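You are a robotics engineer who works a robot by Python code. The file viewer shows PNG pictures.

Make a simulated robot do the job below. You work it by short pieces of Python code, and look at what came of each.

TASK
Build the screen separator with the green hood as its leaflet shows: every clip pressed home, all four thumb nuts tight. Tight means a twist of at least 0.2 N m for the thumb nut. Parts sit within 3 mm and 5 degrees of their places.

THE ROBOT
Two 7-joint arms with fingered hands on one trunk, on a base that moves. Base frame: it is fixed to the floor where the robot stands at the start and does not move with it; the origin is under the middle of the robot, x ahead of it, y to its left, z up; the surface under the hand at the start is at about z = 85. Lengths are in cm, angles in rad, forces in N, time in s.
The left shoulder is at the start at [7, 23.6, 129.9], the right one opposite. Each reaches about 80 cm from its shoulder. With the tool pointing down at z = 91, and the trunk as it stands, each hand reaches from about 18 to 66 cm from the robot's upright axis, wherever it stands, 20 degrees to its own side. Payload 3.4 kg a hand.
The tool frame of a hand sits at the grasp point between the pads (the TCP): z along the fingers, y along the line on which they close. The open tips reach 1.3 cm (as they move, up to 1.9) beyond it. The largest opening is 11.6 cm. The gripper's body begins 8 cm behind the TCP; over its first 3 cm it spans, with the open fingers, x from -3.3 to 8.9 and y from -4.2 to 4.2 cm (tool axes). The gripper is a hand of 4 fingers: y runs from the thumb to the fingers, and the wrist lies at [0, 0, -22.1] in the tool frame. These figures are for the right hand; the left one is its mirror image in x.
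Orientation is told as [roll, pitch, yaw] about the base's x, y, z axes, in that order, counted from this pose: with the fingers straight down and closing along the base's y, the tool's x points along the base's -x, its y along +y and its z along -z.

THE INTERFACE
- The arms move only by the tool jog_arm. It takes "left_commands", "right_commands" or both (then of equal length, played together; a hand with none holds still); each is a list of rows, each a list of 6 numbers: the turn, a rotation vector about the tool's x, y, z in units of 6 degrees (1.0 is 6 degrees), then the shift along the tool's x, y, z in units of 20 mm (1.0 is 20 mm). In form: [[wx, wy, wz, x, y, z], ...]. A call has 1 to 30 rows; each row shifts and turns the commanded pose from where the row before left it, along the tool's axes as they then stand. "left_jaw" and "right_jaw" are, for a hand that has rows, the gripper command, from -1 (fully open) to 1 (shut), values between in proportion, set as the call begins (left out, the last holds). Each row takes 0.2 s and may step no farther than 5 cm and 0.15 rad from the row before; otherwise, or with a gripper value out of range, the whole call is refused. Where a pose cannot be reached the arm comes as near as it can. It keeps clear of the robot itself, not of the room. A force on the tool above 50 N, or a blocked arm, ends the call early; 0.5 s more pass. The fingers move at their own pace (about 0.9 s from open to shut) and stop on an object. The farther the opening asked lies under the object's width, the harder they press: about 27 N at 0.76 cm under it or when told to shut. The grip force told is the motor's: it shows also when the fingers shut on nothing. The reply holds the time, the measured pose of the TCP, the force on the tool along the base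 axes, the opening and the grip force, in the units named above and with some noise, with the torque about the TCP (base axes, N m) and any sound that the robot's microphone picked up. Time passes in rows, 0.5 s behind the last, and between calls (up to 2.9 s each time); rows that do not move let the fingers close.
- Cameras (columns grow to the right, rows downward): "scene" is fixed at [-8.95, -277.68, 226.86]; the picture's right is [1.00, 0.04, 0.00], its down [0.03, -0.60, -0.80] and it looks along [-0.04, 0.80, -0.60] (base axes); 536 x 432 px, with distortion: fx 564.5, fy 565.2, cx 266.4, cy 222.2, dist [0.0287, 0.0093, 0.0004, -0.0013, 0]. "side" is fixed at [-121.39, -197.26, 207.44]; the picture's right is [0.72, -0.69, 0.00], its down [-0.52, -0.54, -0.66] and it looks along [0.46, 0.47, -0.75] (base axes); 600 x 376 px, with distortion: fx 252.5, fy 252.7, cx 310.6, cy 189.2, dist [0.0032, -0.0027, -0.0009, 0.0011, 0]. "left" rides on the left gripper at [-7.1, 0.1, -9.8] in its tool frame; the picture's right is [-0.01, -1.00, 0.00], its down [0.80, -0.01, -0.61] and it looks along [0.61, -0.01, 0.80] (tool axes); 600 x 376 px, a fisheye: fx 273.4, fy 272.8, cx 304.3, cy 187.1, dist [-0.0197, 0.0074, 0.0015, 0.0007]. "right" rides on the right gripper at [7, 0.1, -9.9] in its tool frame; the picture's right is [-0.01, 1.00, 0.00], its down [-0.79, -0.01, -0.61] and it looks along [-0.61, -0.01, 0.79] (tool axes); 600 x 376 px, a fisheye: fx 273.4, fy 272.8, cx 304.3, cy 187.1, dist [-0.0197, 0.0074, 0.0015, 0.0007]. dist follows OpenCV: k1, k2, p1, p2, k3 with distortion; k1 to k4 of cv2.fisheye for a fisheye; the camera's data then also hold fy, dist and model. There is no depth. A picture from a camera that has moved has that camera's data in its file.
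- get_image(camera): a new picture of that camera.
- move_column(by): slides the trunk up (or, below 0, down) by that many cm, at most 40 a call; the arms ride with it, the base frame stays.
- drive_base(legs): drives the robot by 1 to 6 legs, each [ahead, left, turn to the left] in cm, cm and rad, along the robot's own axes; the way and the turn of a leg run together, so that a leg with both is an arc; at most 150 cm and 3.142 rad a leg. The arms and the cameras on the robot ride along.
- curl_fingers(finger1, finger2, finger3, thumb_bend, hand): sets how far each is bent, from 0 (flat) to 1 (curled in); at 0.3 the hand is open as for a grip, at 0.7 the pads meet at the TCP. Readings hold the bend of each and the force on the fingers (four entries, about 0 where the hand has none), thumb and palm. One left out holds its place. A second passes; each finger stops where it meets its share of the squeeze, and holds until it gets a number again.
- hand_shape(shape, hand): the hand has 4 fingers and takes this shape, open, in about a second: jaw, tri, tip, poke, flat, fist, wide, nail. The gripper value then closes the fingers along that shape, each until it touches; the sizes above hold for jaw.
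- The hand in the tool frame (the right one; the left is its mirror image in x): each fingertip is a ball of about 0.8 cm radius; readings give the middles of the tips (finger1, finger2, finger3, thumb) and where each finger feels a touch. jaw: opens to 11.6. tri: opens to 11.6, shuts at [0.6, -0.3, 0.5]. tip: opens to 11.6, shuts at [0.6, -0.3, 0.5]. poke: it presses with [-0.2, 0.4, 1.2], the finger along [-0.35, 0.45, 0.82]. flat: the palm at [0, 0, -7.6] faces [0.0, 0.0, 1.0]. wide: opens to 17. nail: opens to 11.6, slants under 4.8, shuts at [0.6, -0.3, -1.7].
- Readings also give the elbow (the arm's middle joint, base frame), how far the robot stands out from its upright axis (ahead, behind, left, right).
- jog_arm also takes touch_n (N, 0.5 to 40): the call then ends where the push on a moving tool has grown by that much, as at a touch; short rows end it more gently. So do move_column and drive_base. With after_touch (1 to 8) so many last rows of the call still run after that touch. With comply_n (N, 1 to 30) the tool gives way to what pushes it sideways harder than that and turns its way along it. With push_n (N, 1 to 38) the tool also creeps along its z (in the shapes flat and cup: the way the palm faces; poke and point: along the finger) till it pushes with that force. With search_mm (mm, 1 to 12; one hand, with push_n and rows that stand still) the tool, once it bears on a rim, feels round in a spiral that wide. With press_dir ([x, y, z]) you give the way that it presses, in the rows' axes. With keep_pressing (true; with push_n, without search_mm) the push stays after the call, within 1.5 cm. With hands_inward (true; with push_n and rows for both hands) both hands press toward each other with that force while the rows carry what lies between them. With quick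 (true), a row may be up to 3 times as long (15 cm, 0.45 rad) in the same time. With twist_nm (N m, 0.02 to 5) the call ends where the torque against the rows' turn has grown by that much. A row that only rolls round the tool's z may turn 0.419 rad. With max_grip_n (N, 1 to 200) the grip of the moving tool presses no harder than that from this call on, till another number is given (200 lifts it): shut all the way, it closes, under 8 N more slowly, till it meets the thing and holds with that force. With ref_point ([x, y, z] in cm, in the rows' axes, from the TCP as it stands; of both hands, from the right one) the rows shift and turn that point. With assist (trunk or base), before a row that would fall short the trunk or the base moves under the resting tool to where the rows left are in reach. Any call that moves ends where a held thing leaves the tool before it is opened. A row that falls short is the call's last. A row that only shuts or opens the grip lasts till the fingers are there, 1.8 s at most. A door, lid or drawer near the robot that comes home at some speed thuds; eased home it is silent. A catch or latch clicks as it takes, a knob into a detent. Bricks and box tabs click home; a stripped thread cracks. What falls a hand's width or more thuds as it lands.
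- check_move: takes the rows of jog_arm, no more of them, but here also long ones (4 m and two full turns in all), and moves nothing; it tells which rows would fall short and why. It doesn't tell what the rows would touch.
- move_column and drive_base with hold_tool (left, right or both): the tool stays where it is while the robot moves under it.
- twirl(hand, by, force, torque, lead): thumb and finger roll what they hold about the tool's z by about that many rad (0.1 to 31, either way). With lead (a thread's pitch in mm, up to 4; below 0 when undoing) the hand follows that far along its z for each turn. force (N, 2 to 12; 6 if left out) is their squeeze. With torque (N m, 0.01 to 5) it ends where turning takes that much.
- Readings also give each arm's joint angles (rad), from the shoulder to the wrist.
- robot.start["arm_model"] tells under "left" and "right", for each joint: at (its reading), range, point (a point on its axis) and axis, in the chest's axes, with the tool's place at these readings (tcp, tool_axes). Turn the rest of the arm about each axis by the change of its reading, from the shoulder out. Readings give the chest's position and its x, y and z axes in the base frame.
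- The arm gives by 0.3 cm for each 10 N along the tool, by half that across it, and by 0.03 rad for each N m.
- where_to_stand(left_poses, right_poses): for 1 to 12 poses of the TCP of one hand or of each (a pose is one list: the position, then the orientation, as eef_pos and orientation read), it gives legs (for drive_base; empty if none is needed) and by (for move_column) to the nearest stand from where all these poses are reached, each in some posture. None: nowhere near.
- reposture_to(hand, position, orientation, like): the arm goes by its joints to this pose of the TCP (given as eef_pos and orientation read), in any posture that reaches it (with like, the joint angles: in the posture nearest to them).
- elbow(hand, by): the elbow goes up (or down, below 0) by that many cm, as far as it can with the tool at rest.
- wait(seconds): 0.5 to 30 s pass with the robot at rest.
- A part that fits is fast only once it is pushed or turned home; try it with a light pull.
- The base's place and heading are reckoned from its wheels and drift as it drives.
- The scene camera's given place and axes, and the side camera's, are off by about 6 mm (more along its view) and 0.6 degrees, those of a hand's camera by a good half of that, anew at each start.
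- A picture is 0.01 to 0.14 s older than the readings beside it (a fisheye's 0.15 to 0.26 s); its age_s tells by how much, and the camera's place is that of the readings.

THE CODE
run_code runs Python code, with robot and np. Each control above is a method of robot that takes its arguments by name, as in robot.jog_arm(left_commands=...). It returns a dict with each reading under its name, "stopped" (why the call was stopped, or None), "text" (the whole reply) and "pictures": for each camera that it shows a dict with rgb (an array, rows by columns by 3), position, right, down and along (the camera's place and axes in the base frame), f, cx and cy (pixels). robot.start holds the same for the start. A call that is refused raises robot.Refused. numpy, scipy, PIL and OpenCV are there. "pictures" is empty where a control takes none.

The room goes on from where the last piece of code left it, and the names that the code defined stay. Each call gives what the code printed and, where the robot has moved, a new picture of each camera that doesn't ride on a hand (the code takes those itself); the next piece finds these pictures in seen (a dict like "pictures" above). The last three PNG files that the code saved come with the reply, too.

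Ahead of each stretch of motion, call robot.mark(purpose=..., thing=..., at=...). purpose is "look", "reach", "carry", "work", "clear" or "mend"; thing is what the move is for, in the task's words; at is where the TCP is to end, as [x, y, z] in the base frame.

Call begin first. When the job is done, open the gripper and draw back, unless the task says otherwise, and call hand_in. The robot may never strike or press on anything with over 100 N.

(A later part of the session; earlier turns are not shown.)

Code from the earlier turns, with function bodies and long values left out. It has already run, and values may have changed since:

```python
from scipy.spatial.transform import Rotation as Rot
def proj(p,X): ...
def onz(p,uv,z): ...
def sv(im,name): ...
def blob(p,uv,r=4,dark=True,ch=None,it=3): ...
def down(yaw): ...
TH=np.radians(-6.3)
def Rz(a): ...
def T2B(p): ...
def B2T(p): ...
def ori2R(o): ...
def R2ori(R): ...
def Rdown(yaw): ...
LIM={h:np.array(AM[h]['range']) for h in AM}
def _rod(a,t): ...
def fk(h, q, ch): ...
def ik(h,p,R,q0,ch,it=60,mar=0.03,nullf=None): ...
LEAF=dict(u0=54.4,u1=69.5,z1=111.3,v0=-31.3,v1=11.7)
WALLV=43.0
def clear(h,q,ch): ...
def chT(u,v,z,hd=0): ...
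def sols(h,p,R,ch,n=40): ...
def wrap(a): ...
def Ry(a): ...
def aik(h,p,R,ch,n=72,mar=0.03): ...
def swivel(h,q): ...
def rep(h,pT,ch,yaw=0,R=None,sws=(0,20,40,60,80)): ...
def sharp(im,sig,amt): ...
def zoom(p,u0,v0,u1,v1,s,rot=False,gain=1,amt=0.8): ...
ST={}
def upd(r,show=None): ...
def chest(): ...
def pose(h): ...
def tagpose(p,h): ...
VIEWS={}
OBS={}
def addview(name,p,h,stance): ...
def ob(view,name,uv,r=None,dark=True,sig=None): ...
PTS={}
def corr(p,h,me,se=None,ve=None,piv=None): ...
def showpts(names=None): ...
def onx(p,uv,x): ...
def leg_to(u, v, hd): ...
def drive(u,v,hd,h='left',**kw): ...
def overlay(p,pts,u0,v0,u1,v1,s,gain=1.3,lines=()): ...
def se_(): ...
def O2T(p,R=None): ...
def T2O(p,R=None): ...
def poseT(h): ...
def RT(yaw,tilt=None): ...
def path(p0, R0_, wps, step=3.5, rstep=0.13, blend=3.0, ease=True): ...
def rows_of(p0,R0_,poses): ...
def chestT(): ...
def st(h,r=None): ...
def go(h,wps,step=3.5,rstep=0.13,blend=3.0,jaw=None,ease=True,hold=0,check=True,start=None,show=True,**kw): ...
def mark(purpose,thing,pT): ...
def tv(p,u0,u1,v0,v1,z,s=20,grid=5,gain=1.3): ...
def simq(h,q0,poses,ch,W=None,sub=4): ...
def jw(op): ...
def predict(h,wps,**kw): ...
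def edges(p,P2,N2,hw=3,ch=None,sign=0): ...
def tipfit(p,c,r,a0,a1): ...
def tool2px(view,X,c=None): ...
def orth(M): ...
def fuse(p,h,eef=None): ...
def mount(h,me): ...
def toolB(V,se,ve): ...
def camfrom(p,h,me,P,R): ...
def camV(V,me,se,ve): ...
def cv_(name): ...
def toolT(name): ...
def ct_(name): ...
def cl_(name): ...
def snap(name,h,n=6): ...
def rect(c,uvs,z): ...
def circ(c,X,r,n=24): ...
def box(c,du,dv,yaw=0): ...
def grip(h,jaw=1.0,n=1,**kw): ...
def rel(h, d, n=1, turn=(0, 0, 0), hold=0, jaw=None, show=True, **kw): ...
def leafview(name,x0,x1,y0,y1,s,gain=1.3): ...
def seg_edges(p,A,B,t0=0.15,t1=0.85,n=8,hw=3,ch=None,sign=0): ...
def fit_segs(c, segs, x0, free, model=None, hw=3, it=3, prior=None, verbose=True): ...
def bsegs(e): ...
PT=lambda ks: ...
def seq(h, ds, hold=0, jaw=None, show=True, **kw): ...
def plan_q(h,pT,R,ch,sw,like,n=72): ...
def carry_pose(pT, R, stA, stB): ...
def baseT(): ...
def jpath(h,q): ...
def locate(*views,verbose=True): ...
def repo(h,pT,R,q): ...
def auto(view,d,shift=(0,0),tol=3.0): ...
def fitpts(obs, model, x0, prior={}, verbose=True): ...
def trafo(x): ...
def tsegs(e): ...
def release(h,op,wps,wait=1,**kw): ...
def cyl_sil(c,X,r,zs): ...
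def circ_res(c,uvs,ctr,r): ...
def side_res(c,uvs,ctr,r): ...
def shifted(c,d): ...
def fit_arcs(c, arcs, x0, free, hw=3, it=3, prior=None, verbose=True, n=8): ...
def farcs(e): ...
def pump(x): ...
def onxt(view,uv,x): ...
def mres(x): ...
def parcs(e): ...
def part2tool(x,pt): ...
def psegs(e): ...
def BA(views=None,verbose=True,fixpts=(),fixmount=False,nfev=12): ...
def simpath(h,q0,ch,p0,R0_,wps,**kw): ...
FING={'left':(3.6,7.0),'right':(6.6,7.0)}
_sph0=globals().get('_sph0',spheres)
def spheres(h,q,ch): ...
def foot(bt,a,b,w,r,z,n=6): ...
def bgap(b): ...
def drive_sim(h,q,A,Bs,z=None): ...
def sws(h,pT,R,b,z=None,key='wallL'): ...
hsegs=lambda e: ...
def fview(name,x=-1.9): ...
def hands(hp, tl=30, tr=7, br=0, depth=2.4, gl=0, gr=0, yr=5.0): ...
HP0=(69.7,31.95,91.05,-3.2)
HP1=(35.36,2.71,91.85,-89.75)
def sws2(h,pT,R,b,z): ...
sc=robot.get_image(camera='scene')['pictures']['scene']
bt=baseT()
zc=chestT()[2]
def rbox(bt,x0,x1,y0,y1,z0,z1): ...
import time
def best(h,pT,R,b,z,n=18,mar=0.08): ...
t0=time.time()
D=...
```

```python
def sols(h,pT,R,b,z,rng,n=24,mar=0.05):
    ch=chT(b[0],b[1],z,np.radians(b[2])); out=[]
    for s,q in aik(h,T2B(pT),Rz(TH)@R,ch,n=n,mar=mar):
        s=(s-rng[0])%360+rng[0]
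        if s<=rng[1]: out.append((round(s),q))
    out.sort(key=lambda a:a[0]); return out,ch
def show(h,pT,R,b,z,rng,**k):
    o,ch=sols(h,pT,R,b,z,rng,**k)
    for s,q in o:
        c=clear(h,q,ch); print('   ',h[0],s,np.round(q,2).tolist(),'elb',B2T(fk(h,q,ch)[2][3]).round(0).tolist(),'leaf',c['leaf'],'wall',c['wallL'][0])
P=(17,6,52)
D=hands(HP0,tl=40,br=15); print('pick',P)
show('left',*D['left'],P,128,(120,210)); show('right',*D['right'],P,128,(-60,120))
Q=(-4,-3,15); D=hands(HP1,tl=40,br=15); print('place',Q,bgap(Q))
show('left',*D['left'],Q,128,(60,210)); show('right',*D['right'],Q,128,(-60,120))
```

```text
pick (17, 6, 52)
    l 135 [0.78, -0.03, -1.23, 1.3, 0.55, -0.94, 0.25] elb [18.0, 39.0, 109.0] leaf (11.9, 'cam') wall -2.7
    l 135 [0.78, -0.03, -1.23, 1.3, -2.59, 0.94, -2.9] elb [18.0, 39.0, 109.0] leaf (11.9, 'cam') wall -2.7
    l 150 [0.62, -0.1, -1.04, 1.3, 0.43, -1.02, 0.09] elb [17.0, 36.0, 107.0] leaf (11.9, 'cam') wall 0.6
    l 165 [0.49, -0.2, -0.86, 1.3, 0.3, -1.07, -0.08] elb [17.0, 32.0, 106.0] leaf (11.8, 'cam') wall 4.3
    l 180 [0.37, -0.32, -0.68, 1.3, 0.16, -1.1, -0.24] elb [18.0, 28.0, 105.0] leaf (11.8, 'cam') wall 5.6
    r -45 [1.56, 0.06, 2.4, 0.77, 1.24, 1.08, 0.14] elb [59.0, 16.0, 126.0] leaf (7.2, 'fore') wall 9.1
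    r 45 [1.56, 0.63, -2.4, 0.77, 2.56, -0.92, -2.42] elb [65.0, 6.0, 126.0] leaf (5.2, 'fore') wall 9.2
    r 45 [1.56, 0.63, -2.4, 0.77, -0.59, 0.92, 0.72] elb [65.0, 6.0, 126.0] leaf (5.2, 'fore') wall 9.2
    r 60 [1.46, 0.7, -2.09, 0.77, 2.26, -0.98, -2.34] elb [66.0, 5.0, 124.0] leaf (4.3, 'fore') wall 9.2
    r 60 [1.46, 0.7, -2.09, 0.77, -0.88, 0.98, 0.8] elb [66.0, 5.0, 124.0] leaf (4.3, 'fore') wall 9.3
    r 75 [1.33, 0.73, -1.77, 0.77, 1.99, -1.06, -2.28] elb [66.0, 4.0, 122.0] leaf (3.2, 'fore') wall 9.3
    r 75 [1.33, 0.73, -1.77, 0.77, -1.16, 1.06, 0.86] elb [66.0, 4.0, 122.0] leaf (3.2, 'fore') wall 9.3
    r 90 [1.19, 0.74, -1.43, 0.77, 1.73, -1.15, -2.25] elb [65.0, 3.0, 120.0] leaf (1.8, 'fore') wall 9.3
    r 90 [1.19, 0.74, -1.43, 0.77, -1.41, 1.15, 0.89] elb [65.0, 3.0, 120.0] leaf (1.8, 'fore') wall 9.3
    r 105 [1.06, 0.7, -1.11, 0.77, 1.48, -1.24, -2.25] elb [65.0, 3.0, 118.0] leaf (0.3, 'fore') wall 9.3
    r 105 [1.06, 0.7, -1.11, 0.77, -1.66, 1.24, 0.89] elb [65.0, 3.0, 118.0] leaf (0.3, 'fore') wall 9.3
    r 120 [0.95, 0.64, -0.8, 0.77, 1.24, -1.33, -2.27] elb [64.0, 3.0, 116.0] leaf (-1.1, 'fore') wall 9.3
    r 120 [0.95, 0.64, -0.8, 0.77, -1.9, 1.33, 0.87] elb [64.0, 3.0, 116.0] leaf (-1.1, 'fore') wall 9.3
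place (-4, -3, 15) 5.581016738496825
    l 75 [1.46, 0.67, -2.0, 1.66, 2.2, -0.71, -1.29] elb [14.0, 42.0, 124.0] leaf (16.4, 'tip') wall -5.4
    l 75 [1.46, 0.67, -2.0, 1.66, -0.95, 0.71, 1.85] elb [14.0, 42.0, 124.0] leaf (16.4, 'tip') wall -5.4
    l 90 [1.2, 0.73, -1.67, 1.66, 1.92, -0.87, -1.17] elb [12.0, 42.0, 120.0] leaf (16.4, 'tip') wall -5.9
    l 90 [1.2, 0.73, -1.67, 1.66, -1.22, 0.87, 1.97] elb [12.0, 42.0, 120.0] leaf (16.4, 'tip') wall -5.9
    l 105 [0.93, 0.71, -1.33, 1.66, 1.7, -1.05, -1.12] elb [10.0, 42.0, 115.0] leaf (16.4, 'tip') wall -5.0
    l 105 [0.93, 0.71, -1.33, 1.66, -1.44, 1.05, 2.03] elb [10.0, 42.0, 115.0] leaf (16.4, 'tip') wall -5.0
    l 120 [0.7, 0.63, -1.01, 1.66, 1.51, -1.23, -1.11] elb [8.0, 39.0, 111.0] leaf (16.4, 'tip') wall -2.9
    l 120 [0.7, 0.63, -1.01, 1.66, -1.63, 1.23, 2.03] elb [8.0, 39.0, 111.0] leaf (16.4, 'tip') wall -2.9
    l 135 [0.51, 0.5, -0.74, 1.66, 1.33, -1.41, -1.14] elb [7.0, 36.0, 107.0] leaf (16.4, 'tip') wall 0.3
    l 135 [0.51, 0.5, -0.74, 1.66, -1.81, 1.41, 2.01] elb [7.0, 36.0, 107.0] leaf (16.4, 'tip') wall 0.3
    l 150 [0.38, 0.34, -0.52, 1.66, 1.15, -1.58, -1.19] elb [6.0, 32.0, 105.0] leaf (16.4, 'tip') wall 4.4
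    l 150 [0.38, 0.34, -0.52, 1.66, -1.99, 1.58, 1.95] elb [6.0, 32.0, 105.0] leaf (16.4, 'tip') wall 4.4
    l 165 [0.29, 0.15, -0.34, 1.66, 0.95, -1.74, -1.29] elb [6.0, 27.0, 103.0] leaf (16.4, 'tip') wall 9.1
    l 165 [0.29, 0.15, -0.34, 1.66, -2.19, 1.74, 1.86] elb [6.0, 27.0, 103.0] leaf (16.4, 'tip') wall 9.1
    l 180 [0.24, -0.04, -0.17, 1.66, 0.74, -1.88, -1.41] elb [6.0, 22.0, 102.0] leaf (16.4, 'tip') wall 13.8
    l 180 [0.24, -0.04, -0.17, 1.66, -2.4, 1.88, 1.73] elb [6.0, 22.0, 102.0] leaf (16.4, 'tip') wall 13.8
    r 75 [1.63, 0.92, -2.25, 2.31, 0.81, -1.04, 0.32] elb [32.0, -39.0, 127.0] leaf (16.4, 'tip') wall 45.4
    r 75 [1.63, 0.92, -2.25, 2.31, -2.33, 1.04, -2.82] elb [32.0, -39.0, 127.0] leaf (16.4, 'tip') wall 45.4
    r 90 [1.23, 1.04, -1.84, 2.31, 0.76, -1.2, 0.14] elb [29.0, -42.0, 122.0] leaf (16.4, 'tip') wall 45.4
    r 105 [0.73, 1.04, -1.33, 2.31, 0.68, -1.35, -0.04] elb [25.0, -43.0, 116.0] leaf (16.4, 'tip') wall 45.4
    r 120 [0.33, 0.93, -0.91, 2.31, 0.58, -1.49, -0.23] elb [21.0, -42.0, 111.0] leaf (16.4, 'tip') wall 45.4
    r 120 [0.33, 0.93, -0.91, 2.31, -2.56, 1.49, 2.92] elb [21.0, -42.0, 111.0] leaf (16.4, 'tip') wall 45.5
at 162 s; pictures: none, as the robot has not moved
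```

```python
GP=dict(tl=40,tr=9,br=15)
def hood_path(hp0,hps,n=None,step=3.0,rstep=7.0,**kw):
    # smooth list of hood poses, turning about the hood's middle
    mid=lambda hp:np.r_[np.array(hp[:3])+Rz(np.radians(hp[3]))@[3.55,0,0],hp[3]]
    W=np.array([mid(h_) for h_ in [hp0]+list(hps)]); cost=[max(np.linalg.norm(W[i+1,:3]-W[i,:3])/step,abs(W[i+1,3]-W[i,3])/rstep,1e-6) for i in range(len(W)-1)]
    cs=np.r_[0,np.cumsum(cost)]; tot=cs[-1]; n=n or max(1,int(np.ceil(tot))); w=np.ones(n+1); w[0]=w[-1]=.5; ss=np.cumsum(w)/w.sum()*tot if n>1 else [tot]
    lin=lambda s:np.array([np.interp(s,cs,W[:,k]) for k in range(4)]); out=[]
    for s in ss:
        b=min(0.7,s,tot-s); m=np.mean([lin(x) for x in np.linspace(s-b,s+b,7)],0); out.append(np.r_[m[:3]-Rz(np.radians(m[3]))@[3.55,0,0],m[3]])
    return out
def sim2(q,ch,hp0,hps,gp=None):
    gp=gp or GP; hs=[hp0]+hood_path(hp0,hps); out={}
    for h in ('left','right'):
        ps=[hands(x,**gp)[h] for x in hs]; psB=[(T2B(p),Rz(TH)@R) for p,R in ps]; qs=simq(h,q[h],psB,ch); cl=[clear(h,x,ch) for x in qs]; Q_=np.array(qs)
        mg=np.minimum(Q_-LIM[h][:,0],LIM[h][:,1]-Q_).min(0)
        print('  ',h[0],np.round(qs[-1],2).tolist(),'sw %.0f'%swivel(h,qs[-1]),{k:min(c[k] for c in cl) for k in cl[0]},'margin %.2f j%d'%(mg.min(),mg.argmin()+1),'err %.1f'%np.linalg.norm(fk(h,qs[-1],ch)[0]-psB[-1][0])); out[h]=qs[-1]
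    return out
def hood_ride(hp,A_,B_):
    p,_=carry_pose(hp[:3],np.eye(3),B_,A_); return (p[0],p[1],p[2],hp[3]+B_[2]-A_[2])
def hood_clear(hp):
    Rh=Rz(np.radians(hp[3])); pts=np.array([Rh@[x,y,z_]+hp[:3] for x in np.linspace(-9.5,16.6,9) for y in np.linspace(-7.5,7.5,7) for z_ in (0,-5.9)])
    a=np.array([LEAF['u0'],85.3]); d=np.array([LEAF['u1'],LEAF['z1']])-a; s=np.clip(((pts[:,[0,2]]-a)@d)/(d@d),0,1); d2=np.linalg.norm(pts[:,[0,2]]-a-s[:,None]*d,axis=1); dv=np.maximum(0,pts[:,1]-LEAF['v1'])
    return round(float(np.hypot(d2,dv).min()),1),round(float(WALLV-pts[:,1].max()),1)
FING['left']=(3.8,6.8); FING['right']=(5,7.1)
for P,z0,dz,Q in [((17,6,52),128,7,(-9,-2,18)),((17,6,52),128,7,(-9,-3,10)),((17,6,52),128,0,(-9,-3,10))]:
    print('P',P,'Q',Q,'dz',dz,'bin',round(bgap(Q),1))
    hp=(68.9,31.9,91.05,-3.2); D=hands(hp,**GP); ch=chT(P[0],P[1],z0,np.radians(P[2]))
    q={'left':plan_q('left',*D['left'],ch,168,[.49,-.2,-.86,1.3,.3,-1.07,-.08])[0],'right':plan_q('right',*D['right'],ch,50,[1.5,.66,-2.3,.77,2.4,-.95,-2.4])[0]}
    print('   pick',{h:np.round(q[h],2).tolist() for h in q})
    hp1=(57,31,102.6-dz,-3.2); q=sim2(q,ch,hp,[(68,31.5,94.5,-3.2),hp1]); hp1=(57,31,102.6,-3.2)
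    M=(-5,5,50)
    for h in q: out=drive_sim(h,q[h],P,[M,Q],z=z0+dz)
    print('   hood',[hood_clear(np.array(hood_ride(hp1,P,b))) for b in out[::2]]); hp2=hood_ride(hp1,P,Q); print('   lands',np.round(hp2,1))
    ch=chT(Q[0],Q[1],z0+dz,np.radians(Q[2])); hv=(35.36,2.71,102.6,-89.75); q=sim2(q,ch,hp2,[hv]); q=sim2(q,ch,hv,[HP1])
```

```text
P (17, 6, 52) Q (-9, -2, 18) dz 7 bin 7.4
   pick {'left': [0.47, -0.18, -0.86, 1.35, 0.29, -1.08, -0.07], 'right': [1.54, 0.66, -2.3, 0.78, 2.48, -0.96, -2.41]}
   l [0.23, 0.12, -0.85, 2.0, 0.29, -1.35, -0.0] sw 164 {'leaf': (12.6, 'cam'), 'wallL': (3.5, 'elbow'), 'wallB': (25.4, 'tip')} margin 0.23 j2 err 0.1
   r [1.98, 0.84, -2.54, 1.59, 2.17, -0.7, -1.88] sw 52 {'leaf': (5.6, 'cam'), 'wallL': (9.6, 'tip'), 'wallB': (0.8, 'knuckle')} margin 0.03 j3 err 0.3
  drive gap [np.float64(15.1), np.float64(13.3), np.float64(11.8), np.float64(10.4), np.float64(9.4), np.float64(8.7), np.float64(8.3), np.float64(8.2), np.float64(8.2), np.float64(7.3), np.float64(6.7), np.float64(6.4), np.float64(6.3), np.float64(6.6), np.float64(7.1), np.float64(7.4)] {'leaf': (20.4, 'tip'), 'wallL': (3.5, 'elbow'), 'wallB': (36.9, 'tip')}
  drive gap [np.float64(15.1), np.float64(13.3), np.float64(11.8), np.float64(10.4), np.float64(9.4), np.float64(8.7), np.float64(8.3), np.float64(8.2), np.float64(8.2), np.float64(7.3), np.float64(6.7), np.float64(6.4), np.float64(6.3), np.float64(6.6), np.float64(7.1), np.float64(7.4)] {'leaf': (3.4, 'cam'), 'wallL': (10.3, 'tip'), 'wallB': (12.3, 'knuckle')}
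   hood [(11.3, 4.0), (10.1, 4.7), (9.0, 5.3), (9.6, 5.8), (10.9, 6.1), (5.9, 13.8), (2.5, 22.0), (3.1, 30.6)]
   lands [ 38.1  -3.6 102.6 -37.2]
   l [0.67, 0.24, -0.68, 1.41, 1.24, -1.56, -1.17] sw 146 {'leaf': (21.3, 'tip'), 'wallL': (3.4, 'elbow'), 'wallB': (50.2, 'hand')} margin 0.44 j6 err 0.1
   r [2.0, 1.02, -2.49, 2.3, 1.03, -0.88, 0.15] sw 66 {'leaf': (8.5, 'tip'), 'wallL': (46.3, 'knuckle'), 'wallB': (35.6, 'knuckle')} margin 0.02 j3 err 0.3
   l [0.6, 0.17, -0.73, 1.12, 1.2, -1.38, -1.43] sw 146 {'leaf': (16.4, 'tip'), 'wallL': (3.9, 'elbow'), 'wallB': (50.2, 'hand')} margin 0.47 j6 err 0.1
   r [1.63, 0.86, -2.47, 2.06, 0.7, -0.73, 0.38] sw 61 {'leaf': (16.6, 'tip'), 'wallL': (46.3, 'knuckle'), 'wallB': (51.9, 'tip')} margin 0.07 j3 err 0.3
P (17, 6, 52) Q (-9, -3, 10) dz 7 bin 7.3
   pick {'left': [0.47, -0.18, -0.86, 1.35, 0.29, -1.08, -0.07], 'right': [1.54, 0.66, -2.3, 0.78, 2.48, -0.96, -2.41]}
   l [0.23, 0.12, -0.85, 2.0, 0.29, -1.35, -0.0] sw 164 {'leaf': (12.6, 'cam'), 'wallL': (3.5, 'elbow'), 'wallB': (25.4, 'tip')} margin 0.23 j2 err 0.1
   r [1.98, 0.84, -2.54, 1.59, 2.17, -0.7, -1.88] sw 52 {'leaf': (5.6, 'cam'), 'wallL': (9.6, 'tip'), 'wallB': (0.8, 'knuckle')} margin 0.03 j3 err 0.3
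  drive gap [np.float64(15.1), np.float64(13.3), np.float64(11.8), np.float64(10.4), np.float64(9.4), np.float64(8.7), np.float64(8.3), np.float64(8.2), np.float64(8.2), np.float64(7.2), np.float64(6.6), np.float64(6.4), np.float64(6.6), np.float64(7.1), np.float64(7.5), np.float64(7.3)] {'leaf': (20.4, 'tip'), 'wallL': (3.5, 'elbow'), 'wallB': (36.9, 'tip')}
  drive gap [np.float64(15.1), np.float64(13.3), np.float64(11.8), np.float64(10.4), np.float64(9.4), np.float64(8.7), np.float64(8.3), np.float64(8.2), np.float64(8.2), np.float64(7.2), np.float64(6.6), np.float64(6.4), np.float64(6.6), np.float64(7.1), np.float64(7.5), np.float64(7.3)] {'leaf': (3.4, 'cam'), 'wallL': (10.3, 'tip'), 'wallB': (12.3, 'knuckle')}
   hood [(11.3, 4.0), (10.1, 4.7), (9.0, 5.3), (9.6, 5.8), (10.9, 6.1), (4.8, 15.6), (1.8, 26.0), (3.4, 36.7)]
   lands [ 37.5 -11.2 102.6 -45.2]
   l [0.55, 0.44, -0.56, 1.59, 1.29, -1.55, -1.12] sw 142 {'leaf': (21.3, 'tip'), 'wallL': (2.4, 'elbow'), 'wallB': (50.1, 'hand')} margin 0.46 j6 err 0.1
   r [1.99, 0.69, -2.44, 2.16, 1.15, -0.76, 0.18] sw 58 {'leaf': (10.4, 'tip'), 'wallL': (46.3, 'knuckle'), 'wallB': (38.1, 'knuckle')} margin 0.02 j3 err 0.3
   l [0.47, 0.37, -0.62, 1.32, 1.23, -1.37, -1.37] sw 142 {'leaf': (16.4, 'tip'), 'wallL': (2.6, 'elbow'), 'wallB': (50.1, 'hand')} margin 0.48 j6 err 0.1
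   r [1.65, 0.58, -2.45, 1.93, 0.84, -0.67, 0.35] sw 57 {'leaf': (16.6, 'tip'), 'wallL': (46.3, 'knuckle'), 'wallB': (51.9, 'tip')} margin 0.11 j3 err 0.3
P (17, 6, 52) Q (-9, -3, 10) dz 0 bin 7.3
   pick {'left': [0.47, -0.18, -0.86, 1.35, 0.29, -1.08, -0.07], 'right': [1.54, 0.66, -2.3, 0.78, 2.48, -0.96, -2.41]}
   l [0.33, 0.04, -0.81, 2.1, 0.33, -1.58, 0.03] sw 164 {'leaf': (12.6, 'cam'), 'wallL': (2.6, 'elbow'), 'wallB': (25.4, 'tip')} margin 0.23 j2 err 0.1
   r [2.17, 0.88, -2.55, 1.66, 2.18, -0.85, -1.84] sw 56 {'leaf': (4.0, 'cam'), 'wallL': (9.6, 'tip'), 'wallB': (0.8, 'knuckle')} margin 0.02 j3 err 0.3
  drive gap [np.float64(15.1), np.float64(13.3), np.float64(11.8), np.float64(10.4), np.float64(9.4), np.float64(8.7), np.float64(8.3), np.float64(8.2), np.float64(8.2), np.float64(7.2), np.float64(6.6), np.float64(6.4), np.float64(6.6), np.float64(7.1), np.float64(7.5), np.float64(7.3)] {'leaf': (20.4, 'tip'), 'wallL': (2.6, 'elbow'), 'wallB': (36.9, 'tip')}
  drive gap [np.float64(15.1), np.float64(13.3), np.float64(11.8), np.float64(10.4), np.float64(9.4), np.float64(8.7), np.float64(8.3), np.float64(8.2), np.float64(8.2), np.float64(7.2), np.float64(6.6), np.float64(6.4), np.float64(6.6), np.float64(7.1), np.float64(7.5), np.float64(7.3)] {'leaf': (3.4, 'cam'), 'wallL': (10.3, 'tip'), 'wallB': (12.3, 'knuckle')}
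   hood [(11.3, 4.0), (10.1, 4.7), (9.0, 5.3), (9.6, 5.8), (10.9, 6.1), (4.8, 15.6), (1.8, 26.0), (3.4, 36.7)]
   lands [ 37.5 -11.2 102.6 -45.2]
   l [0.59, 0.34, -0.41, 1.69, 1.25, -1.76, -1.01] sw 151 {'leaf': (21.3, 'tip'), 'wallL': (4.2, 'elbow'), 'wallB': (50.1, 'hand')} margin 0.24 j6 err 0.1
   r [2.27, 0.68, -2.49, 2.24, 1.45, -0.76, 0.04] sw 53 {'leaf': (10.4, 'tip'), 'wallL': (46.3, 'knuckle'), 'wallB': (38.1, 'knuckle')} margin 0.02 j3 err 0.3
   l [0.45, 0.34, -0.47, 1.52, 1.16, -1.57, -1.23] sw 150 {'leaf': (16.4, 'tip'), 'wallL': (4.2, 'elbow'), 'wallB': (50.1, 'hand')} margin 0.27 j6 err 0.1
   r [1.94, 0.58, -2.54, 2.1, 1.04, -0.65, 0.32] sw 51 {'leaf': (16.6, 'tip'), 'wallL': (46.3, 'knuckle'), 'wallB': (51.9, 'tip')} margin 0.03 j3 err 0.3
at 162 s; pictures: none, as the robot has not moved
```

```python
z0=chestT()[2]; P=(17,6,52); M=(-8,5,48); Q=(-10,-4,14)
hp=(68.9,31.9,91.05,-3.2); D=hands(hp,**GP); ch=chT(P[0],P[1],z0,np.radians(P[2]))
q={'left':plan_q('left',*D['left'],ch,177,[.4,-.3,-.7,1.3,.2,-1.1,-.2])[0],'right':plan_q('right',*D['right'],ch,70,[1.35,.72,-1.85,.77,2.05,-1.05,-2.3])[0]}; qP=dict(q)
print('   pick',{h:np.round(q[h],2).tolist() for h in q})
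hp1=(57,31.5,102.6,-3.2); q=sim2(q,ch,hp,[(68,31.7,94.5,-3.2),hp1])
for h in q: out=drive_sim(h,q[h],P,[M,Q],z=z0)
print('   hood',[hood_clear(np.array(hood_ride(hp1,P,b))) for b in out[::2]]); hp2=hood_ride(hp1,P,Q); print('   lands',np.round(hp2,1))
chQ=chT(Q[0],Q[1],z0,np.radians(Q[2])); hv=(35.36,2.71,102.6,-89.75); q=sim2(q,chQ,hp2,[hv]); q=sim2(q,chQ,hv,[HP1])
# preparation
A=baseT(); Rl=hands(HP0,**GP)['left'][1]
def jsim(h,qa,qb,ch):
    ts=np.linspace(0,1,13); cl=[clear(h,qa+(qb-qa)*t,ch) for t in ts]; Pp=np.array([B2T(fk(h,qa+(qb-qa)*t,ch)[0]) for t in ts])
    print('   ',{k:min(c[k] for c in cl) for k in cl[0]},Pp[::2].round(0).tolist())
pL,RL=carry_pose((45,33,102),Rl,A,P); print('travel pose',pL)
qT=plan_q('left',pL,RL,chestT(),175,[.2,0,-.8,2.1,.3,-1.5,0])[0]; print(qT,swivel('left',qT)); drive_sim('left',qT,A,[P]); drive_sim('right',np.array(ST['right_joint angles']),A,[P])
FING['left']=(5,7.1)
for mid_,yw in [((55,24,106),-20),((54,18,110),-30),((56,5,110),-45)]:
    qs=simpath('left',ST['left_joint angles'],chestT(),*poseT('left'),[((69.5,30.5,97),RT(-3.5)),((60,26,106),RT(-10)),(mid_,RT(yw))]); jsim('left',qs[-1],qT,chestT())
```

```text
pick {'left': [0.38, -0.25, -0.75, 1.31, 0.21, -1.06, -0.19], 'right': [1.33, 0.7, -1.86, 0.72, 2.11, -1.04, -2.35]}
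   l [0.2, -0.05, -0.72, 2.08, 0.23, -1.56, -0.13] sw 174 {'leaf': (12.7, 'cam'), 'wallL': (5.7, 'wrist'), 'wallB': (25.4, 'tip')} margin 0.16 j2 err 0.1
   r [1.72, 1.05, -1.97, 1.64, 1.83, -1.05, -1.71] sw 77 {'leaf': (4.5, 'cam'), 'wallL': (9.5, 'tip'), 'wallB': (0.8, 'knuckle')} margin 0.60 j3 err 0.3
  drive gap [np.float64(15.1), np.float64(13.0), np.float64(11.3), np.float64(9.9), np.float64(8.9), np.float64(8.3), np.float64(8.2), np.float64(8.6), np.float64(8.6), np.float64(7.7), np.float64(7.1), np.float64(6.7), np.float64(6.6), np.float64(6.7), np.float64(6.7), np.float64(6.3)] {'leaf': (20.8, 'tip'), 'wallL': (6.0, 'wrist'), 'wallB': (36.9, 'tip')}
  drive gap [np.float64(15.1), np.float64(13.0), np.float64(11.3), np.float64(9.9), np.float64(8.9), np.float64(8.3), np.float64(8.2), np.float64(8.6), np.float64(8.6), np.float64(7.7), np.float64(7.1), np.float64(6.7), np.float64(6.6), np.float64(6.7), np.float64(6.7), np.float64(6.3)] {'leaf': (3.6, 'cam'), 'wallL': (9.8, 'tip'), 'wallB': (12.3, 'knuckle')}
   hood [(11.8, 3.5), (9.9, 4.6), (8.3, 5.5), (9.7, 6.4), (11.6, 6.7), (6.7, 15.4), (3.4, 24.8), (4.0, 34.7)]
   lands [ 37.2  -8.5 102.6 -41.2]
   l [0.62, 0.17, -0.37, 1.53, 1.11, -1.82, -1.14] sw 160 {'leaf': (21.3, 'tip'), 'wallL': (8.0, 'elbow'), 'wallB': (50.2, 'hand')} margin 0.18 j6 err 0.1
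   r [1.8, 0.99, -2.04, 2.24, 1.22, -1.1, -0.02] sw 77 {'leaf': (9.9, 'tip'), 'wallL': (46.3, 'knuckle'), 'wallB': (37.4, 'knuckle')} margin 0.27 j4 err 0.3
   l [0.51, 0.17, -0.42, 1.33, 1.04, -1.62, -1.37] sw 158 {'leaf': (16.4, 'tip'), 'wallL': (8.1, 'elbow'), 'wallB': (50.2, 'hand')} margin 0.21 j6 err 0.1
   r [1.56, 0.88, -2.15, 2.08, 0.93, -0.92, 0.11] sw 74 {'leaf': (16.6, 'tip'), 'wallL': (46.3, 'knuckle'), 'wallB': (51.9, 'tip')} margin 0.28 j4 err 0.3
travel pose [ 26.04 -38.24 102.  ]
[ 0.08  0.04 -0.66  2.2   0.26 -1.55 -0.19] 174.91145571893364
  drive gap [np.float64(2.3), np.float64(6.3), np.float64(10.3), np.float64(10.7), np.float64(9.2), np.float64(9.5), np.float64(11.6), np.float64(15.1)] {'leaf': (4.7, 'tip'), 'wallL': (4.9, 'wrist'), 'wallB': (30.7, 'tip')}
  drive gap [np.float64(2.3), np.float64(6.3), np.float64(10.3), np.float64(10.7), np.float64(9.2), np.float64(9.5), np.float64(11.6), np.float64(15.1)] {'leaf': (8.3, 'tip'), 'wallL': (12.8, 'knuckle'), 'wallB': (24.9, 'elbow')}
  q [ 0.28  2.54 -1.69  2.08  2.7  -0.48  0.9 ] sw 12 {'leaf': (8.4, 'knuckle'), 'wallL': (4.2, 'knuckle'), 'wallB': (8.6, 'cam')} maxq4 2.08 err 5.2
    {'leaf': (2.0, 'cam'), 'wallL': (9.4, 'knuckle'), 'wallB': (21.6, 'cam')} [[57.0, 26.0, 102.0], [48.0, 16.0, 92.0], [39.0, 7.0, 87.0], [32.0, -3.0, 85.0], [26.0, -16.0, 86.0], [24.0, -29.0, 93.0], [26.0, -38.0, 102.0]]
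  q [ 0.37  2.54 -1.56  2.06  2.57 -0.68  1.15] sw 22 {'leaf': (5.5, 'tip'), 'wallL': (4.2, 'knuckle'), 'wallB': (8.6, 'cam')} maxq4 2.06 err 8.9
    {'leaf': (-0.8, 'cam'), 'wallL': (13.5, 'knuckle'), 'wallB': (19.2, 'cam')} [[59.0, 22.0, 104.0], [51.0, 13.0, 94.0], [43.0, 6.0, 88.0], [36.0, -5.0, 85.0], [29.0, -17.0, 86.0], [25.0, -30.0, 93.0], [26.0, -38.0, 102.0]]
  q [ 0.83  2.49 -1.08  2.47  1.94 -1.13  1.77] sw 58 {'leaf': (4.1, 'cam'), 'wallL': (4.3, 'knuckle'), 'wallB': (8.6, 'cam')} maxq4 2.47 err 0.2
    {'leaf': (1.9, 'tip'), 'wallL': (9.5, 'elbow'), 'wallB': (25.1, 'cam')} [[56.0, 5.0, 110.0], [56.0, -1.0, 105.0], [53.0, -9.0, 99.0], [46.0, -18.0, 96.0], [38.0, -26.0, 95.0], [31.0, -33.0, 98.0], [26.0, -38.0, 102.0]]
at 162 s; pictures: none, as the robot has not moved
```

```python
def hands(hp,tl=40,tr=9,br=15,depth=2.4,gl=0,gr=0,yr=5.0,zr=0.95):
    Rh=Rz(np.radians(hp[3])); O=np.array(hp[:3],float); Ry=lambda a:Rot.from_rotvec([0,np.radians(a),0]).as_matrix(); Rx=lambda a:Rot.from_rotvec([np.radians(a),0,0]).as_matrix()
    Rl=Ry(-tl)@RT(-90); pl=np.array([-9.5-0.78-gl,0,-depth])-Rl@[0,-3.8,1.05]
    Rr=Rx(br)@Ry(tr)@RT(-90); pr=np.array([16.55+0.78+gr,0,-depth])-Rr@[0,yr,zr]
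    return {'left':(O+Rh@pl,Rh@Rl),'right':(O+Rh@pr,Rh@Rr)}
def armgap(qa,qb,ch):
    a=spheres('left',qa,ch); b=spheres('right',qb,ch); Pa=np.array([x[0] for x in a]); Pb=np.array([x[0] for x in b])
    d=np.linalg.norm(Pa[:,None]-Pb[None],axis=2)-np.array([x[1] for x in a])[:,None]-np.array([x[1] for x in b])[None]; i,j=np.unravel_index(d.argmin(),d.shape); return round(float(d[i,j]),1),a[i][2],b[j][2]
def jsim(h,qa,qb,ch,qo=None):
    ts=np.linspace(0,1,17); cl=[clear(h,qa+(qb-qa)*t,ch) for t in ts]; Pp=np.array([B2T(fk(h,qa+(qb-qa)*t,ch)[0]) for t in ts])
    g='' if qo is None else min(armgap(*((qa+(qb-qa)*t,qo) if h=='left' else (qo,qa+(qb-qa)*t)),ch) for t in ts)
    print('   ',{k:min(c[k] for c in cl) for k in cl[0]},g,Pp[::2].round(0).tolist())
FING['right']=(6.6,7.1); FING['left']=(3.8,6.8)
qR0=np.array(ST['right_joint angles']); ch=chT(P[0],P[1],z0,np.radians(P[2]))
pL,RL=carry_pose((45,33,103),Rl,A,P); qT=plan_q('left',pL,RL,chestT(),175,[.2,0,-.8,2.1,.3,-1.5,0])[0]
D=hands(HP0,gr=0.5,yr=6.6,zr=.55); print(D['right'][0])
for off in [(-2,-2,10),(-3,-3,16),(-6,-5,22)]:
    pR=D['right'][0]+off; qR,s=plan_q('right',pR,D['right'][1],ch,72,[1.33,.7,-1.86,.72,-1.03,1.04,-2.35]); print(pR,qR,s); jsim('right',qR0,qR,ch,qT)
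    qs=simpath('right',qR,ch,pR,D['right'][1],[(D['right'][0]+[0,0,5],D['right'][1]),D['right']])
q={'left':qP['left'],'right':qs[-1]}; FING['right']=(5,7.1)
q['right']=simq('right',qs[-1],[(T2B(p),Rz(TH)@R) for p,R in (D['right'],hands(hp)['right'])],ch)[-1]
q=sim2(q,ch,hp,[(68,31.7,94.5,-3.2),hp1]); drive_sim('right',q['right'],P,[M,Q],z=z0); q=sim2(q,chQ,hp2,[hv]); print(armgap(q['left'],q['right'],chQ)); q=sim2(q,chQ,hv,[HP1])
print('left out')
for end in [(56,-8,112),(52,-14,113)]:
    qs=simpath('left',ST['left_joint angles'],chestT(),*poseT('left'),[((70,30.8,99),RT(-3.5)),((62.5,23,111),RT(-15)),((60.3,6,112.5),RT(-35)),(end,RT(-60))]); jsim('left',qs[-1],qT,chestT(),qR0)
```

```text
[81.06 30.91 90.17]
[ 79.06  28.91 100.17] [ 1.69  0.95 -2.05  1.21 -1.08  1.08 -2.1 ] 69.99999999999997
    {'leaf': (2.8, 'tip'), 'wallL': (6.0, 'cam'), 'wallB': (-1.5, 'cam')} (5.6, 'knuckle', 'tip') [[54.0, 24.0, 117.0], [64.0, 22.0, 121.0], [72.0, 18.0, 121.0], [77.0, 15.0, 118.0], [79.0, 16.0, 113.0], [78.0, 19.0, 107.0], [77.0, 23.0, 102.0], [76.0, 27.0, 100.0], [79.0, 29.0, 100.0]]
  q [ 1.38  0.69 -1.98  0.75 -0.94  1.   -2.35] sw 65 {'leaf': (4.1, 'fore'), 'wallL': (4.0, 'cam'), 'wallB': (0.8, 'knuckle')} maxq4 1.15 err 0.2
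[ 78.06  27.91 106.17] [ 1.93  1.01 -2.18  1.35 -1.05  1.15 -2.03] 69.99999999999997
    {'leaf': (2.0, 'tip'), 'wallL': (7.0, 'cam'), 'wallB': (0.3, 'cam')} (5.6, 'knuckle', 'tip') [[54.0, 24.0, 117.0], [64.0, 21.0, 121.0], [71.0, 17.0, 122.0], [75.0, 15.0, 119.0], [77.0, 16.0, 115.0], [76.0, 19.0, 110.0], [75.0, 24.0, 107.0], [75.0, 27.0, 105.0], [78.0, 28.0, 106.0]]
  q [ 1.42  0.68 -2.08  0.75 -0.85  0.98 -2.37] sw 60 {'leaf': (4.5, 'fore'), 'wallL': (4.0, 'cam'), 'wallB': (0.9, 'knuckle')} maxq4 1.30 err 0.2
[ 75.06  25.91 112.17] [ 2.27  1.07 -2.38  1.56 -1.01  1.21 -1.94] 69.99999999999997
    {'leaf': (0.7, 'tip'), 'wallL': (9.0, 'cam'), 'wallB': (3.8, 'cam')} (5.6, 'knuckle', 'tip') [[54.0, 24.0, 117.0], [64.0, 21.0, 121.0], [70.0, 17.0, 122.0], [73.0, 15.0, 120.0], [74.0, 16.0, 117.0], [72.0, 20.0, 114.0], [71.0, 24.0, 112.0], [71.0, 27.0, 111.0], [75.0, 26.0, 112.0]]
  q [ 1.46  0.65 -2.21  0.75 -0.72  0.95 -2.4 ] sw 53 {'leaf': (4.9, 'fore'), 'wallL': (4.0, 'cam'), 'wallB': (0.9, 'knuckle')} maxq4 1.52 err 0.2
   l [0.2, -0.05, -0.72, 2.08, 0.23, -1.56, -0.13] sw 174 {'leaf': (12.7, 'cam'), 'wallL': (5.7, 'wrist'), 'wallB': (25.4, 'tip')} margin 0.16 j2 err 0.1
   r [2.07, 0.9, -2.46, 1.64, -1.03, 0.85, -1.8] sw 59 {'leaf': (6.2, 'fore'), 'wallL': (4.3, 'cam'), 'wallB': (0.9, 'knuckle')} margin 0.11 j3 err 0.2
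  drive gap [np.float64(15.1), np.float64(13.0), np.float64(11.3), np.float64(9.9), np.float64(8.9), np.float64(8.3), np.float64(8.2), np.float64(8.6), np.float64(8.6), np.float64(7.7), np.float64(7.1), np.float64(6.7), np.float64(6.6), np.float64(6.7), np.float64(6.7), np.float64(6.3)] {'leaf': (6.5, 'tip'), 'wallL': (4.6, 'cam'), 'wallB': (12.4, 'knuckle')}
   l [0.62, 0.17, -0.37, 1.53, 1.11, -1.82, -1.14] sw 160 {'leaf': (21.3, 'tip'), 'wallL': (8.0, 'elbow'), 'wallB': (50.2, 'hand')} margin 0.18 j6 err 0.1
   r [2.21, 0.77, -2.5, 2.24, -1.8, 0.8, 0.1] sw 56 {'leaf': (10.0, 'tip'), 'wallL': (46.2, 'knuckle'), 'wallB': (36.4, 'cam')} margin 0.02 j3 err 0.2
(10.2, 'tip', 'knuckle')
   l [0.51, 0.17, -0.42, 1.33, 1.04, -1.62, -1.37] sw 158 {'leaf': (16.4, 'tip'), 'wallL': (8.1, 'elbow'), 'wallB': (50.2, 'hand')} margin 0.21 j6 err 0.1
   r [1.86, 0.66, -2.52, 2.08, -2.18, 0.69, 0.35] sw 54 {'leaf': (16.6, 'tip'), 'wallL': (46.2, 'knuckle'), 'wallB': (46.8, 'cam')} margin 0.04 j3 err 0.2
left out
  q [ 1.57  1.74 -1.39  2.34  1.69 -1.69  2.08] sw 93 {'leaf': (3.6, 'tip'), 'wallL': (4.4, 'elbow'), 'wallB': (8.5, 'cam')} maxq4 2.35 err 0.2
    {'leaf': (6.4, 'tip'), 'wallL': (14.3, 'elbow'), 'wallB': (25.6, 'elbow')} (6.4, 'knuckle', 'tip') [[56.0, -8.0, 112.0], [56.0, -13.0, 110.0], [54.0, -18.0, 107.0], [49.0, -23.0, 104.0], [43.0, -28.0, 102.0], [37.0, -32.0, 102.0], [32.0, -35.0, 102.0], [28.0, -37.0, 103.0], [26.0, -38.0, 103.0]]
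  q [ 1.57  1.47 -1.36  2.33  1.71 -1.72  2.34] sw 94 {'leaf': (3.7, 'tip'), 'wallL': (4.4, 'elbow'), 'wallB': (8.5, 'cam')} maxq4 2.39 err 0.2
    {'leaf': (8.2, 'elbow'), 'wallL': (20.6, 'elbow'), 'wallB': (25.1, 'elbow')} (6.3, 'knuckle', 'tip') [[52.0, -14.0, 113.0], [51.0, -18.0, 110.0], [48.0, -23.0, 108.0], [44.0, -27.0, 105.0], [38.0, -30.0, 104.0], [33.0, -33.0, 103.0], [29.0, -36.0, 103.0], [27.0, -37.0, 104.0], [26.0, -38.0, 103.0]]
at 162 s; pictures: none, as the robot has not moved
```

```python
pr0,Rr0=poseT('right'); FING['right']=(6.6,7.1)
dR=Rz(np.radians(A[2]))@[1,-1,2]
for spin in (215,):
    n=22; ps=[(pr0,Rr0)]+[(pr0,Rz(np.radians(spin*(i+1)/n))@Rr0) for i in range(n)]
    qR1=simq('right',qR0,[(T2B(p),Rz(TH)@R) for p,R in ps],chestT())[-1]; print(qR1,armgap(qT,qR1,chestT())); drive_sim('right',qR1,A,[P])
    for off,sw in [((-3,0,18),85),((-4,-1,20),88),((-6,-1,22),90)]:
        pR=D['right'][0]+off; qR,s=plan_q('right',pR,D['right'][1],ch,sw,[1.6,1.1,-1.8,1.3,-1.3,1.3,-2.0]); print(pR,qR,s); jsim('right',qR1,qR,ch,qT)
        qs=simpath('right',qR,ch,pR,D['right'][1],[(D['right'][0]+[0,0,5],D['right'][1]),D['right']])
q={'left':qP['left'],'right':qs[-1]}; FING['right']=(5,7.1)
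q['right']=simq('right',qs[-1],[(T2B(p),Rz(TH)@R) for p,R in (D['right'],hands(hp)['right'])],ch)[-1]
q=sim2(q,ch,hp,[(68,31.7,94.5,-3.2),hp1]); q=sim2(q,chQ,hp2,[hv]); q=sim2(q,chQ,hv,[HP1])
print(ST["right joints allow a turn about the tool's z of"] if "right joints allow a turn about the tool's z of" in ST else '')
print(robot.check_move(right_commands=rows_of(pr0,Rr0,ps[1:]))['text'][:200])
```

```text
[-0.82  2.2   1.1   2.18 -1.13  1.47 -1.06] (6.2, 'knuckle', 'tip')
  drive gap [np.float64(2.3), np.float64(6.3), np.float64(10.3), np.float64(10.7), np.float64(9.2), np.float64(9.5), np.float64(11.6), np.float64(15.1)] {'leaf': (6.5, 'tip'), 'wallL': (7.9, 'cam'), 'wallB': (18.9, 'elbow')}
[ 78.06  30.91 108.17] [ 1.66  0.96 -1.71  1.24 -1.26  1.33 -1.96] 85.0
    {'leaf': (6.1, 'tip'), 'wallL': (4.0, 'cam'), 'wallB': (2.5, 'cam')} (6.2, 'knuckle', 'tip') [[54.0, 24.0, 117.0], [63.0, 22.0, 119.0], [71.0, 18.0, 119.0], [75.0, 15.0, 117.0], [77.0, 16.0, 114.0], [77.0, 19.0, 110.0], [76.0, 23.0, 107.0], [76.0, 28.0, 107.0], [78.0, 31.0, 108.0]]
  q [ 1.28  0.71 -1.72  0.75 -1.16  1.06 -2.31] sw 77 {'leaf': (3.2, 'fore'), 'wallL': (4.0, 'cam'), 'wallB': (0.8, 'knuckle')} maxq4 1.22 err 0.2
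[ 77.06  29.91 110.17] [ 1.62  1.02 -1.59  1.33 -1.32  1.4  -1.9 ] 90.0
    {'leaf': (6.2, 'tip'), 'wallL': (5.0, 'cam'), 'wallB': (3.3, 'cam')} (6.2, 'knuckle', 'tip') [[54.0, 24.0, 117.0], [63.0, 22.0, 119.0], [70.0, 18.0, 120.0], [75.0, 15.0, 118.0], [77.0, 15.0, 115.0], [77.0, 18.0, 112.0], [76.0, 22.0, 110.0], [76.0, 27.0, 109.0], [77.0, 30.0, 110.0]]
  q [ 1.24  0.72 -1.62  0.75 -1.24  1.09 -2.29] sw 81 {'leaf': (2.9, 'fore'), 'wallL': (4.0, 'cam'), 'wallB': (0.9, 'knuckle')} maxq4 1.31 err 0.2
[ 75.06  29.91 112.17] [ 1.68  1.05 -1.62  1.43 -1.31  1.41 -1.83] 90.0
    {'leaf': (6.9, 'tip'), 'wallL': (5.0, 'cam'), 'wallB': (4.9, 'cam')} (6.2, 'knuckle', 'tip') [[54.0, 24.0, 117.0], [63.0, 21.0, 119.0], [69.0, 18.0, 120.0], [74.0, 15.0, 119.0], [75.0, 15.0, 116.0], [76.0, 18.0, 113.0], [75.0, 22.0, 111.0], [74.0, 27.0, 111.0], [75.0, 30.0, 112.0]]
  q [ 1.25  0.72 -1.65  0.75 -1.21  1.08 -2.3 ] sw 80 {'leaf': (3.0, 'fore'), 'wallL': (4.0, 'cam'), 'wallB': (0.9, 'knuckle')} maxq4 1.41 err 0.2
   l [0.2, -0.05, -0.72, 2.08, 0.23, -1.56, -0.13] sw 174 {'leaf': (12.7, 'cam'), 'wallL': (5.7, 'wrist'), 'wallB': (25.4, 'tip')} margin 0.16 j2 err 0.1
   r [1.52, 1.08, -1.7, 1.64, -1.43, 1.14, -1.68] sw 85 {'leaf': (4.1, 'fore'), 'wallL': (4.3, 'cam'), 'wallB': (0.9, 'knuckle')} margin 0.74 j7 err 0.2
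   l [0.62, 0.17, -0.37, 1.53, 1.11, -1.82, -1.14] sw 160 {'leaf': (21.3, 'tip'), 'wallL': (8.0, 'elbow'), 'wallB': (50.2, 'hand')} margin 0.18 j6 err 0.1
   r [1.53, 1.04, -1.77, 2.24, -1.98, 1.23, -0.07] sw 86 {'leaf': (10.0, 'tip'), 'wallL': (46.2, 'knuckle'), 'wallB': (36.4, 'cam')} margin 0.27 j4 err 0.2
   l [0.51, 0.17, -0.42, 1.33, 1.04, -1.62, -1.37] sw 158 {'leaf': (16.4, 'tip'), 'wallL': (8.1, 'elbow'), 'wallB': (50.2, 'hand')} margin 0.21 j6 err 0.1
   r [1.33, 0.94, -1.89, 2.08, -2.26, 1.03, 0.01] sw 84 {'leaf': (16.6, 'tip'), 'wallL': (46.2, 'knuckle'), 'wallB': (46.8, 'cam')} margin 0.28 j4 err 0.2

every row is in reach
right fingertips at the last pose, as now bent (base frame): [[9.3, -51.9, 116.5], [5.8, -50.3, 116.5], [11.4, -38.4, 116.4], [14.9, -40.0, 116.4]]
at 162 s; pictures: scene, side
```

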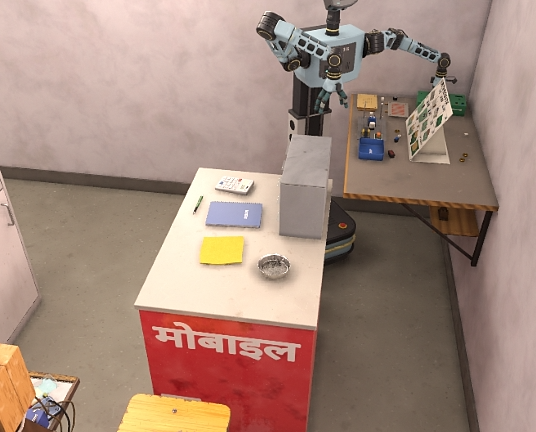

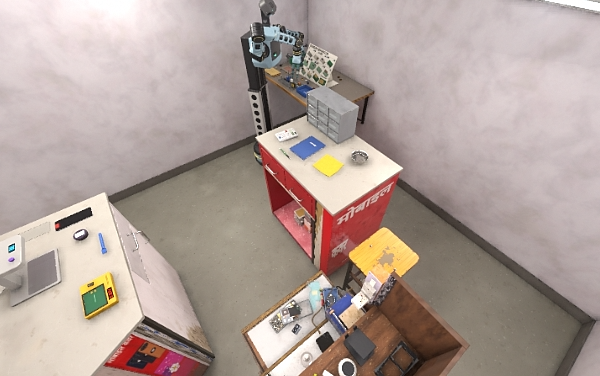

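```python
mark('mend','green hood',(70,30.5,99))
upd(robot.hand_shape(shape='wide',hand='left'),'left')
go('left',[((70.3,31.3,94),RT(-3.5)),((70,30.5,99),RT(-3.5))],hold=2)
p=snap('L51','left'); OBS['L51']={}
auto('L51',{'nut3':6,'heat3':4,'heat1':3,'heat2':3,'heat4':3},tol=4); locate('L51')
c=ct_('L51'); tmp={}
for k,r_ in {'hFR':9,'hBR':9,'hFL':7,'hBL':7}.items(): tmp[k]=onz(c,blob(VIEWS['L51']['p'],proj(c,B2T(PTS[k])+[0,.25,0]),r_,it=8),91.05)
print(tmp); hc=np.mean(list(tmp.values()),0); d=tmp['hFR']+tmp['hBR']-tmp['hFL']-tmp['hBL']; hy=np.degrees(np.arctan2(d[1],d[0])); print(hc,hy)
sv(overlay(c,tmp,0,0,600,376,2,1.5),'a.png')
```

```text
left t 163.2 T [70.24 31.43 90.66] rpyT [-0.23 -0.11 -3.27] F [-0.27  0.68  0.  ] M [ 0.   -0.01 -0.05] open 16.65 gf 0.1 ff [0.1, 0.0, 0.0, 0.0, 0.0, 0.1]
    q [ 1.87  2.26 -2.12  1.26  1.48 -1.22  1.54] sw 83 elbT [ 41.48  29.35 123.26] {'leaf': (14.5, 'knuckle'), 'wallL': (4.3, 'knuckle'), 'wallB': (8.5, 'cam')} chestT [  8.16  -3.52 129.53] hd -54.7
     ['stops so far: 1']
left t 164.7 T [70.06 30.48 99.06] rpyT [ 0.29  0.   -3.61] F [-0.09 -0.11  0.1 ] M [-0.01  0.04  0.01] open 16.98 gf 0.0 ff [0.0, 0.0, 0.0, 0.0, 0.0, 0.1]
    q [ 1.76  2.33 -1.84  1.45  1.45 -1.42  1.61] sw 90 elbT [ 39.86  30.83 126.18] {'leaf': (12.3, 'knuckle'), 'wallL': (5.0, 'knuckle'), 'wallB': (8.7, 'cam')} chestT [  8.28  -3.28 129.92] hd -54.7
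     ['left_mean force: [0.39, 0.03, 0.64]', 'right_mean force: [-0.01, 0.25, 0.25]', "left joints allow a turn about the tool's z of: [4.538, -1.396]", 'stops so far: 1']
[('nut3', [0.6, -0.1]), ('heat3', [-0.2, 0.7]), ('heat1', [-0.0, 0.8]), ('heat2', [0.3, 0.9]), ('heat4', [0.3, 0.7])]
{11: [-0.0471, -0.4237, -0.0136]}
L51 rms 0.08 [-0.0, -0.0, -0.112, 0.0, -0.001, 0.0] []
tool [69.94 30.49 98.93] [ 0.38 -0.05 -3.64]
{'hFR': array([77.11, 27.14, 91.05]), 'hBR': array([77.65, 35.9 , 91.05]), 'hFL': array([61.79, 28.03, 91.05]), 'hBL': array([62.29, 36.8 , 91.05])}
[69.71 31.97 91.05] -3.3333774301694654
at 165 s; pictures: scene, side, a.png
```

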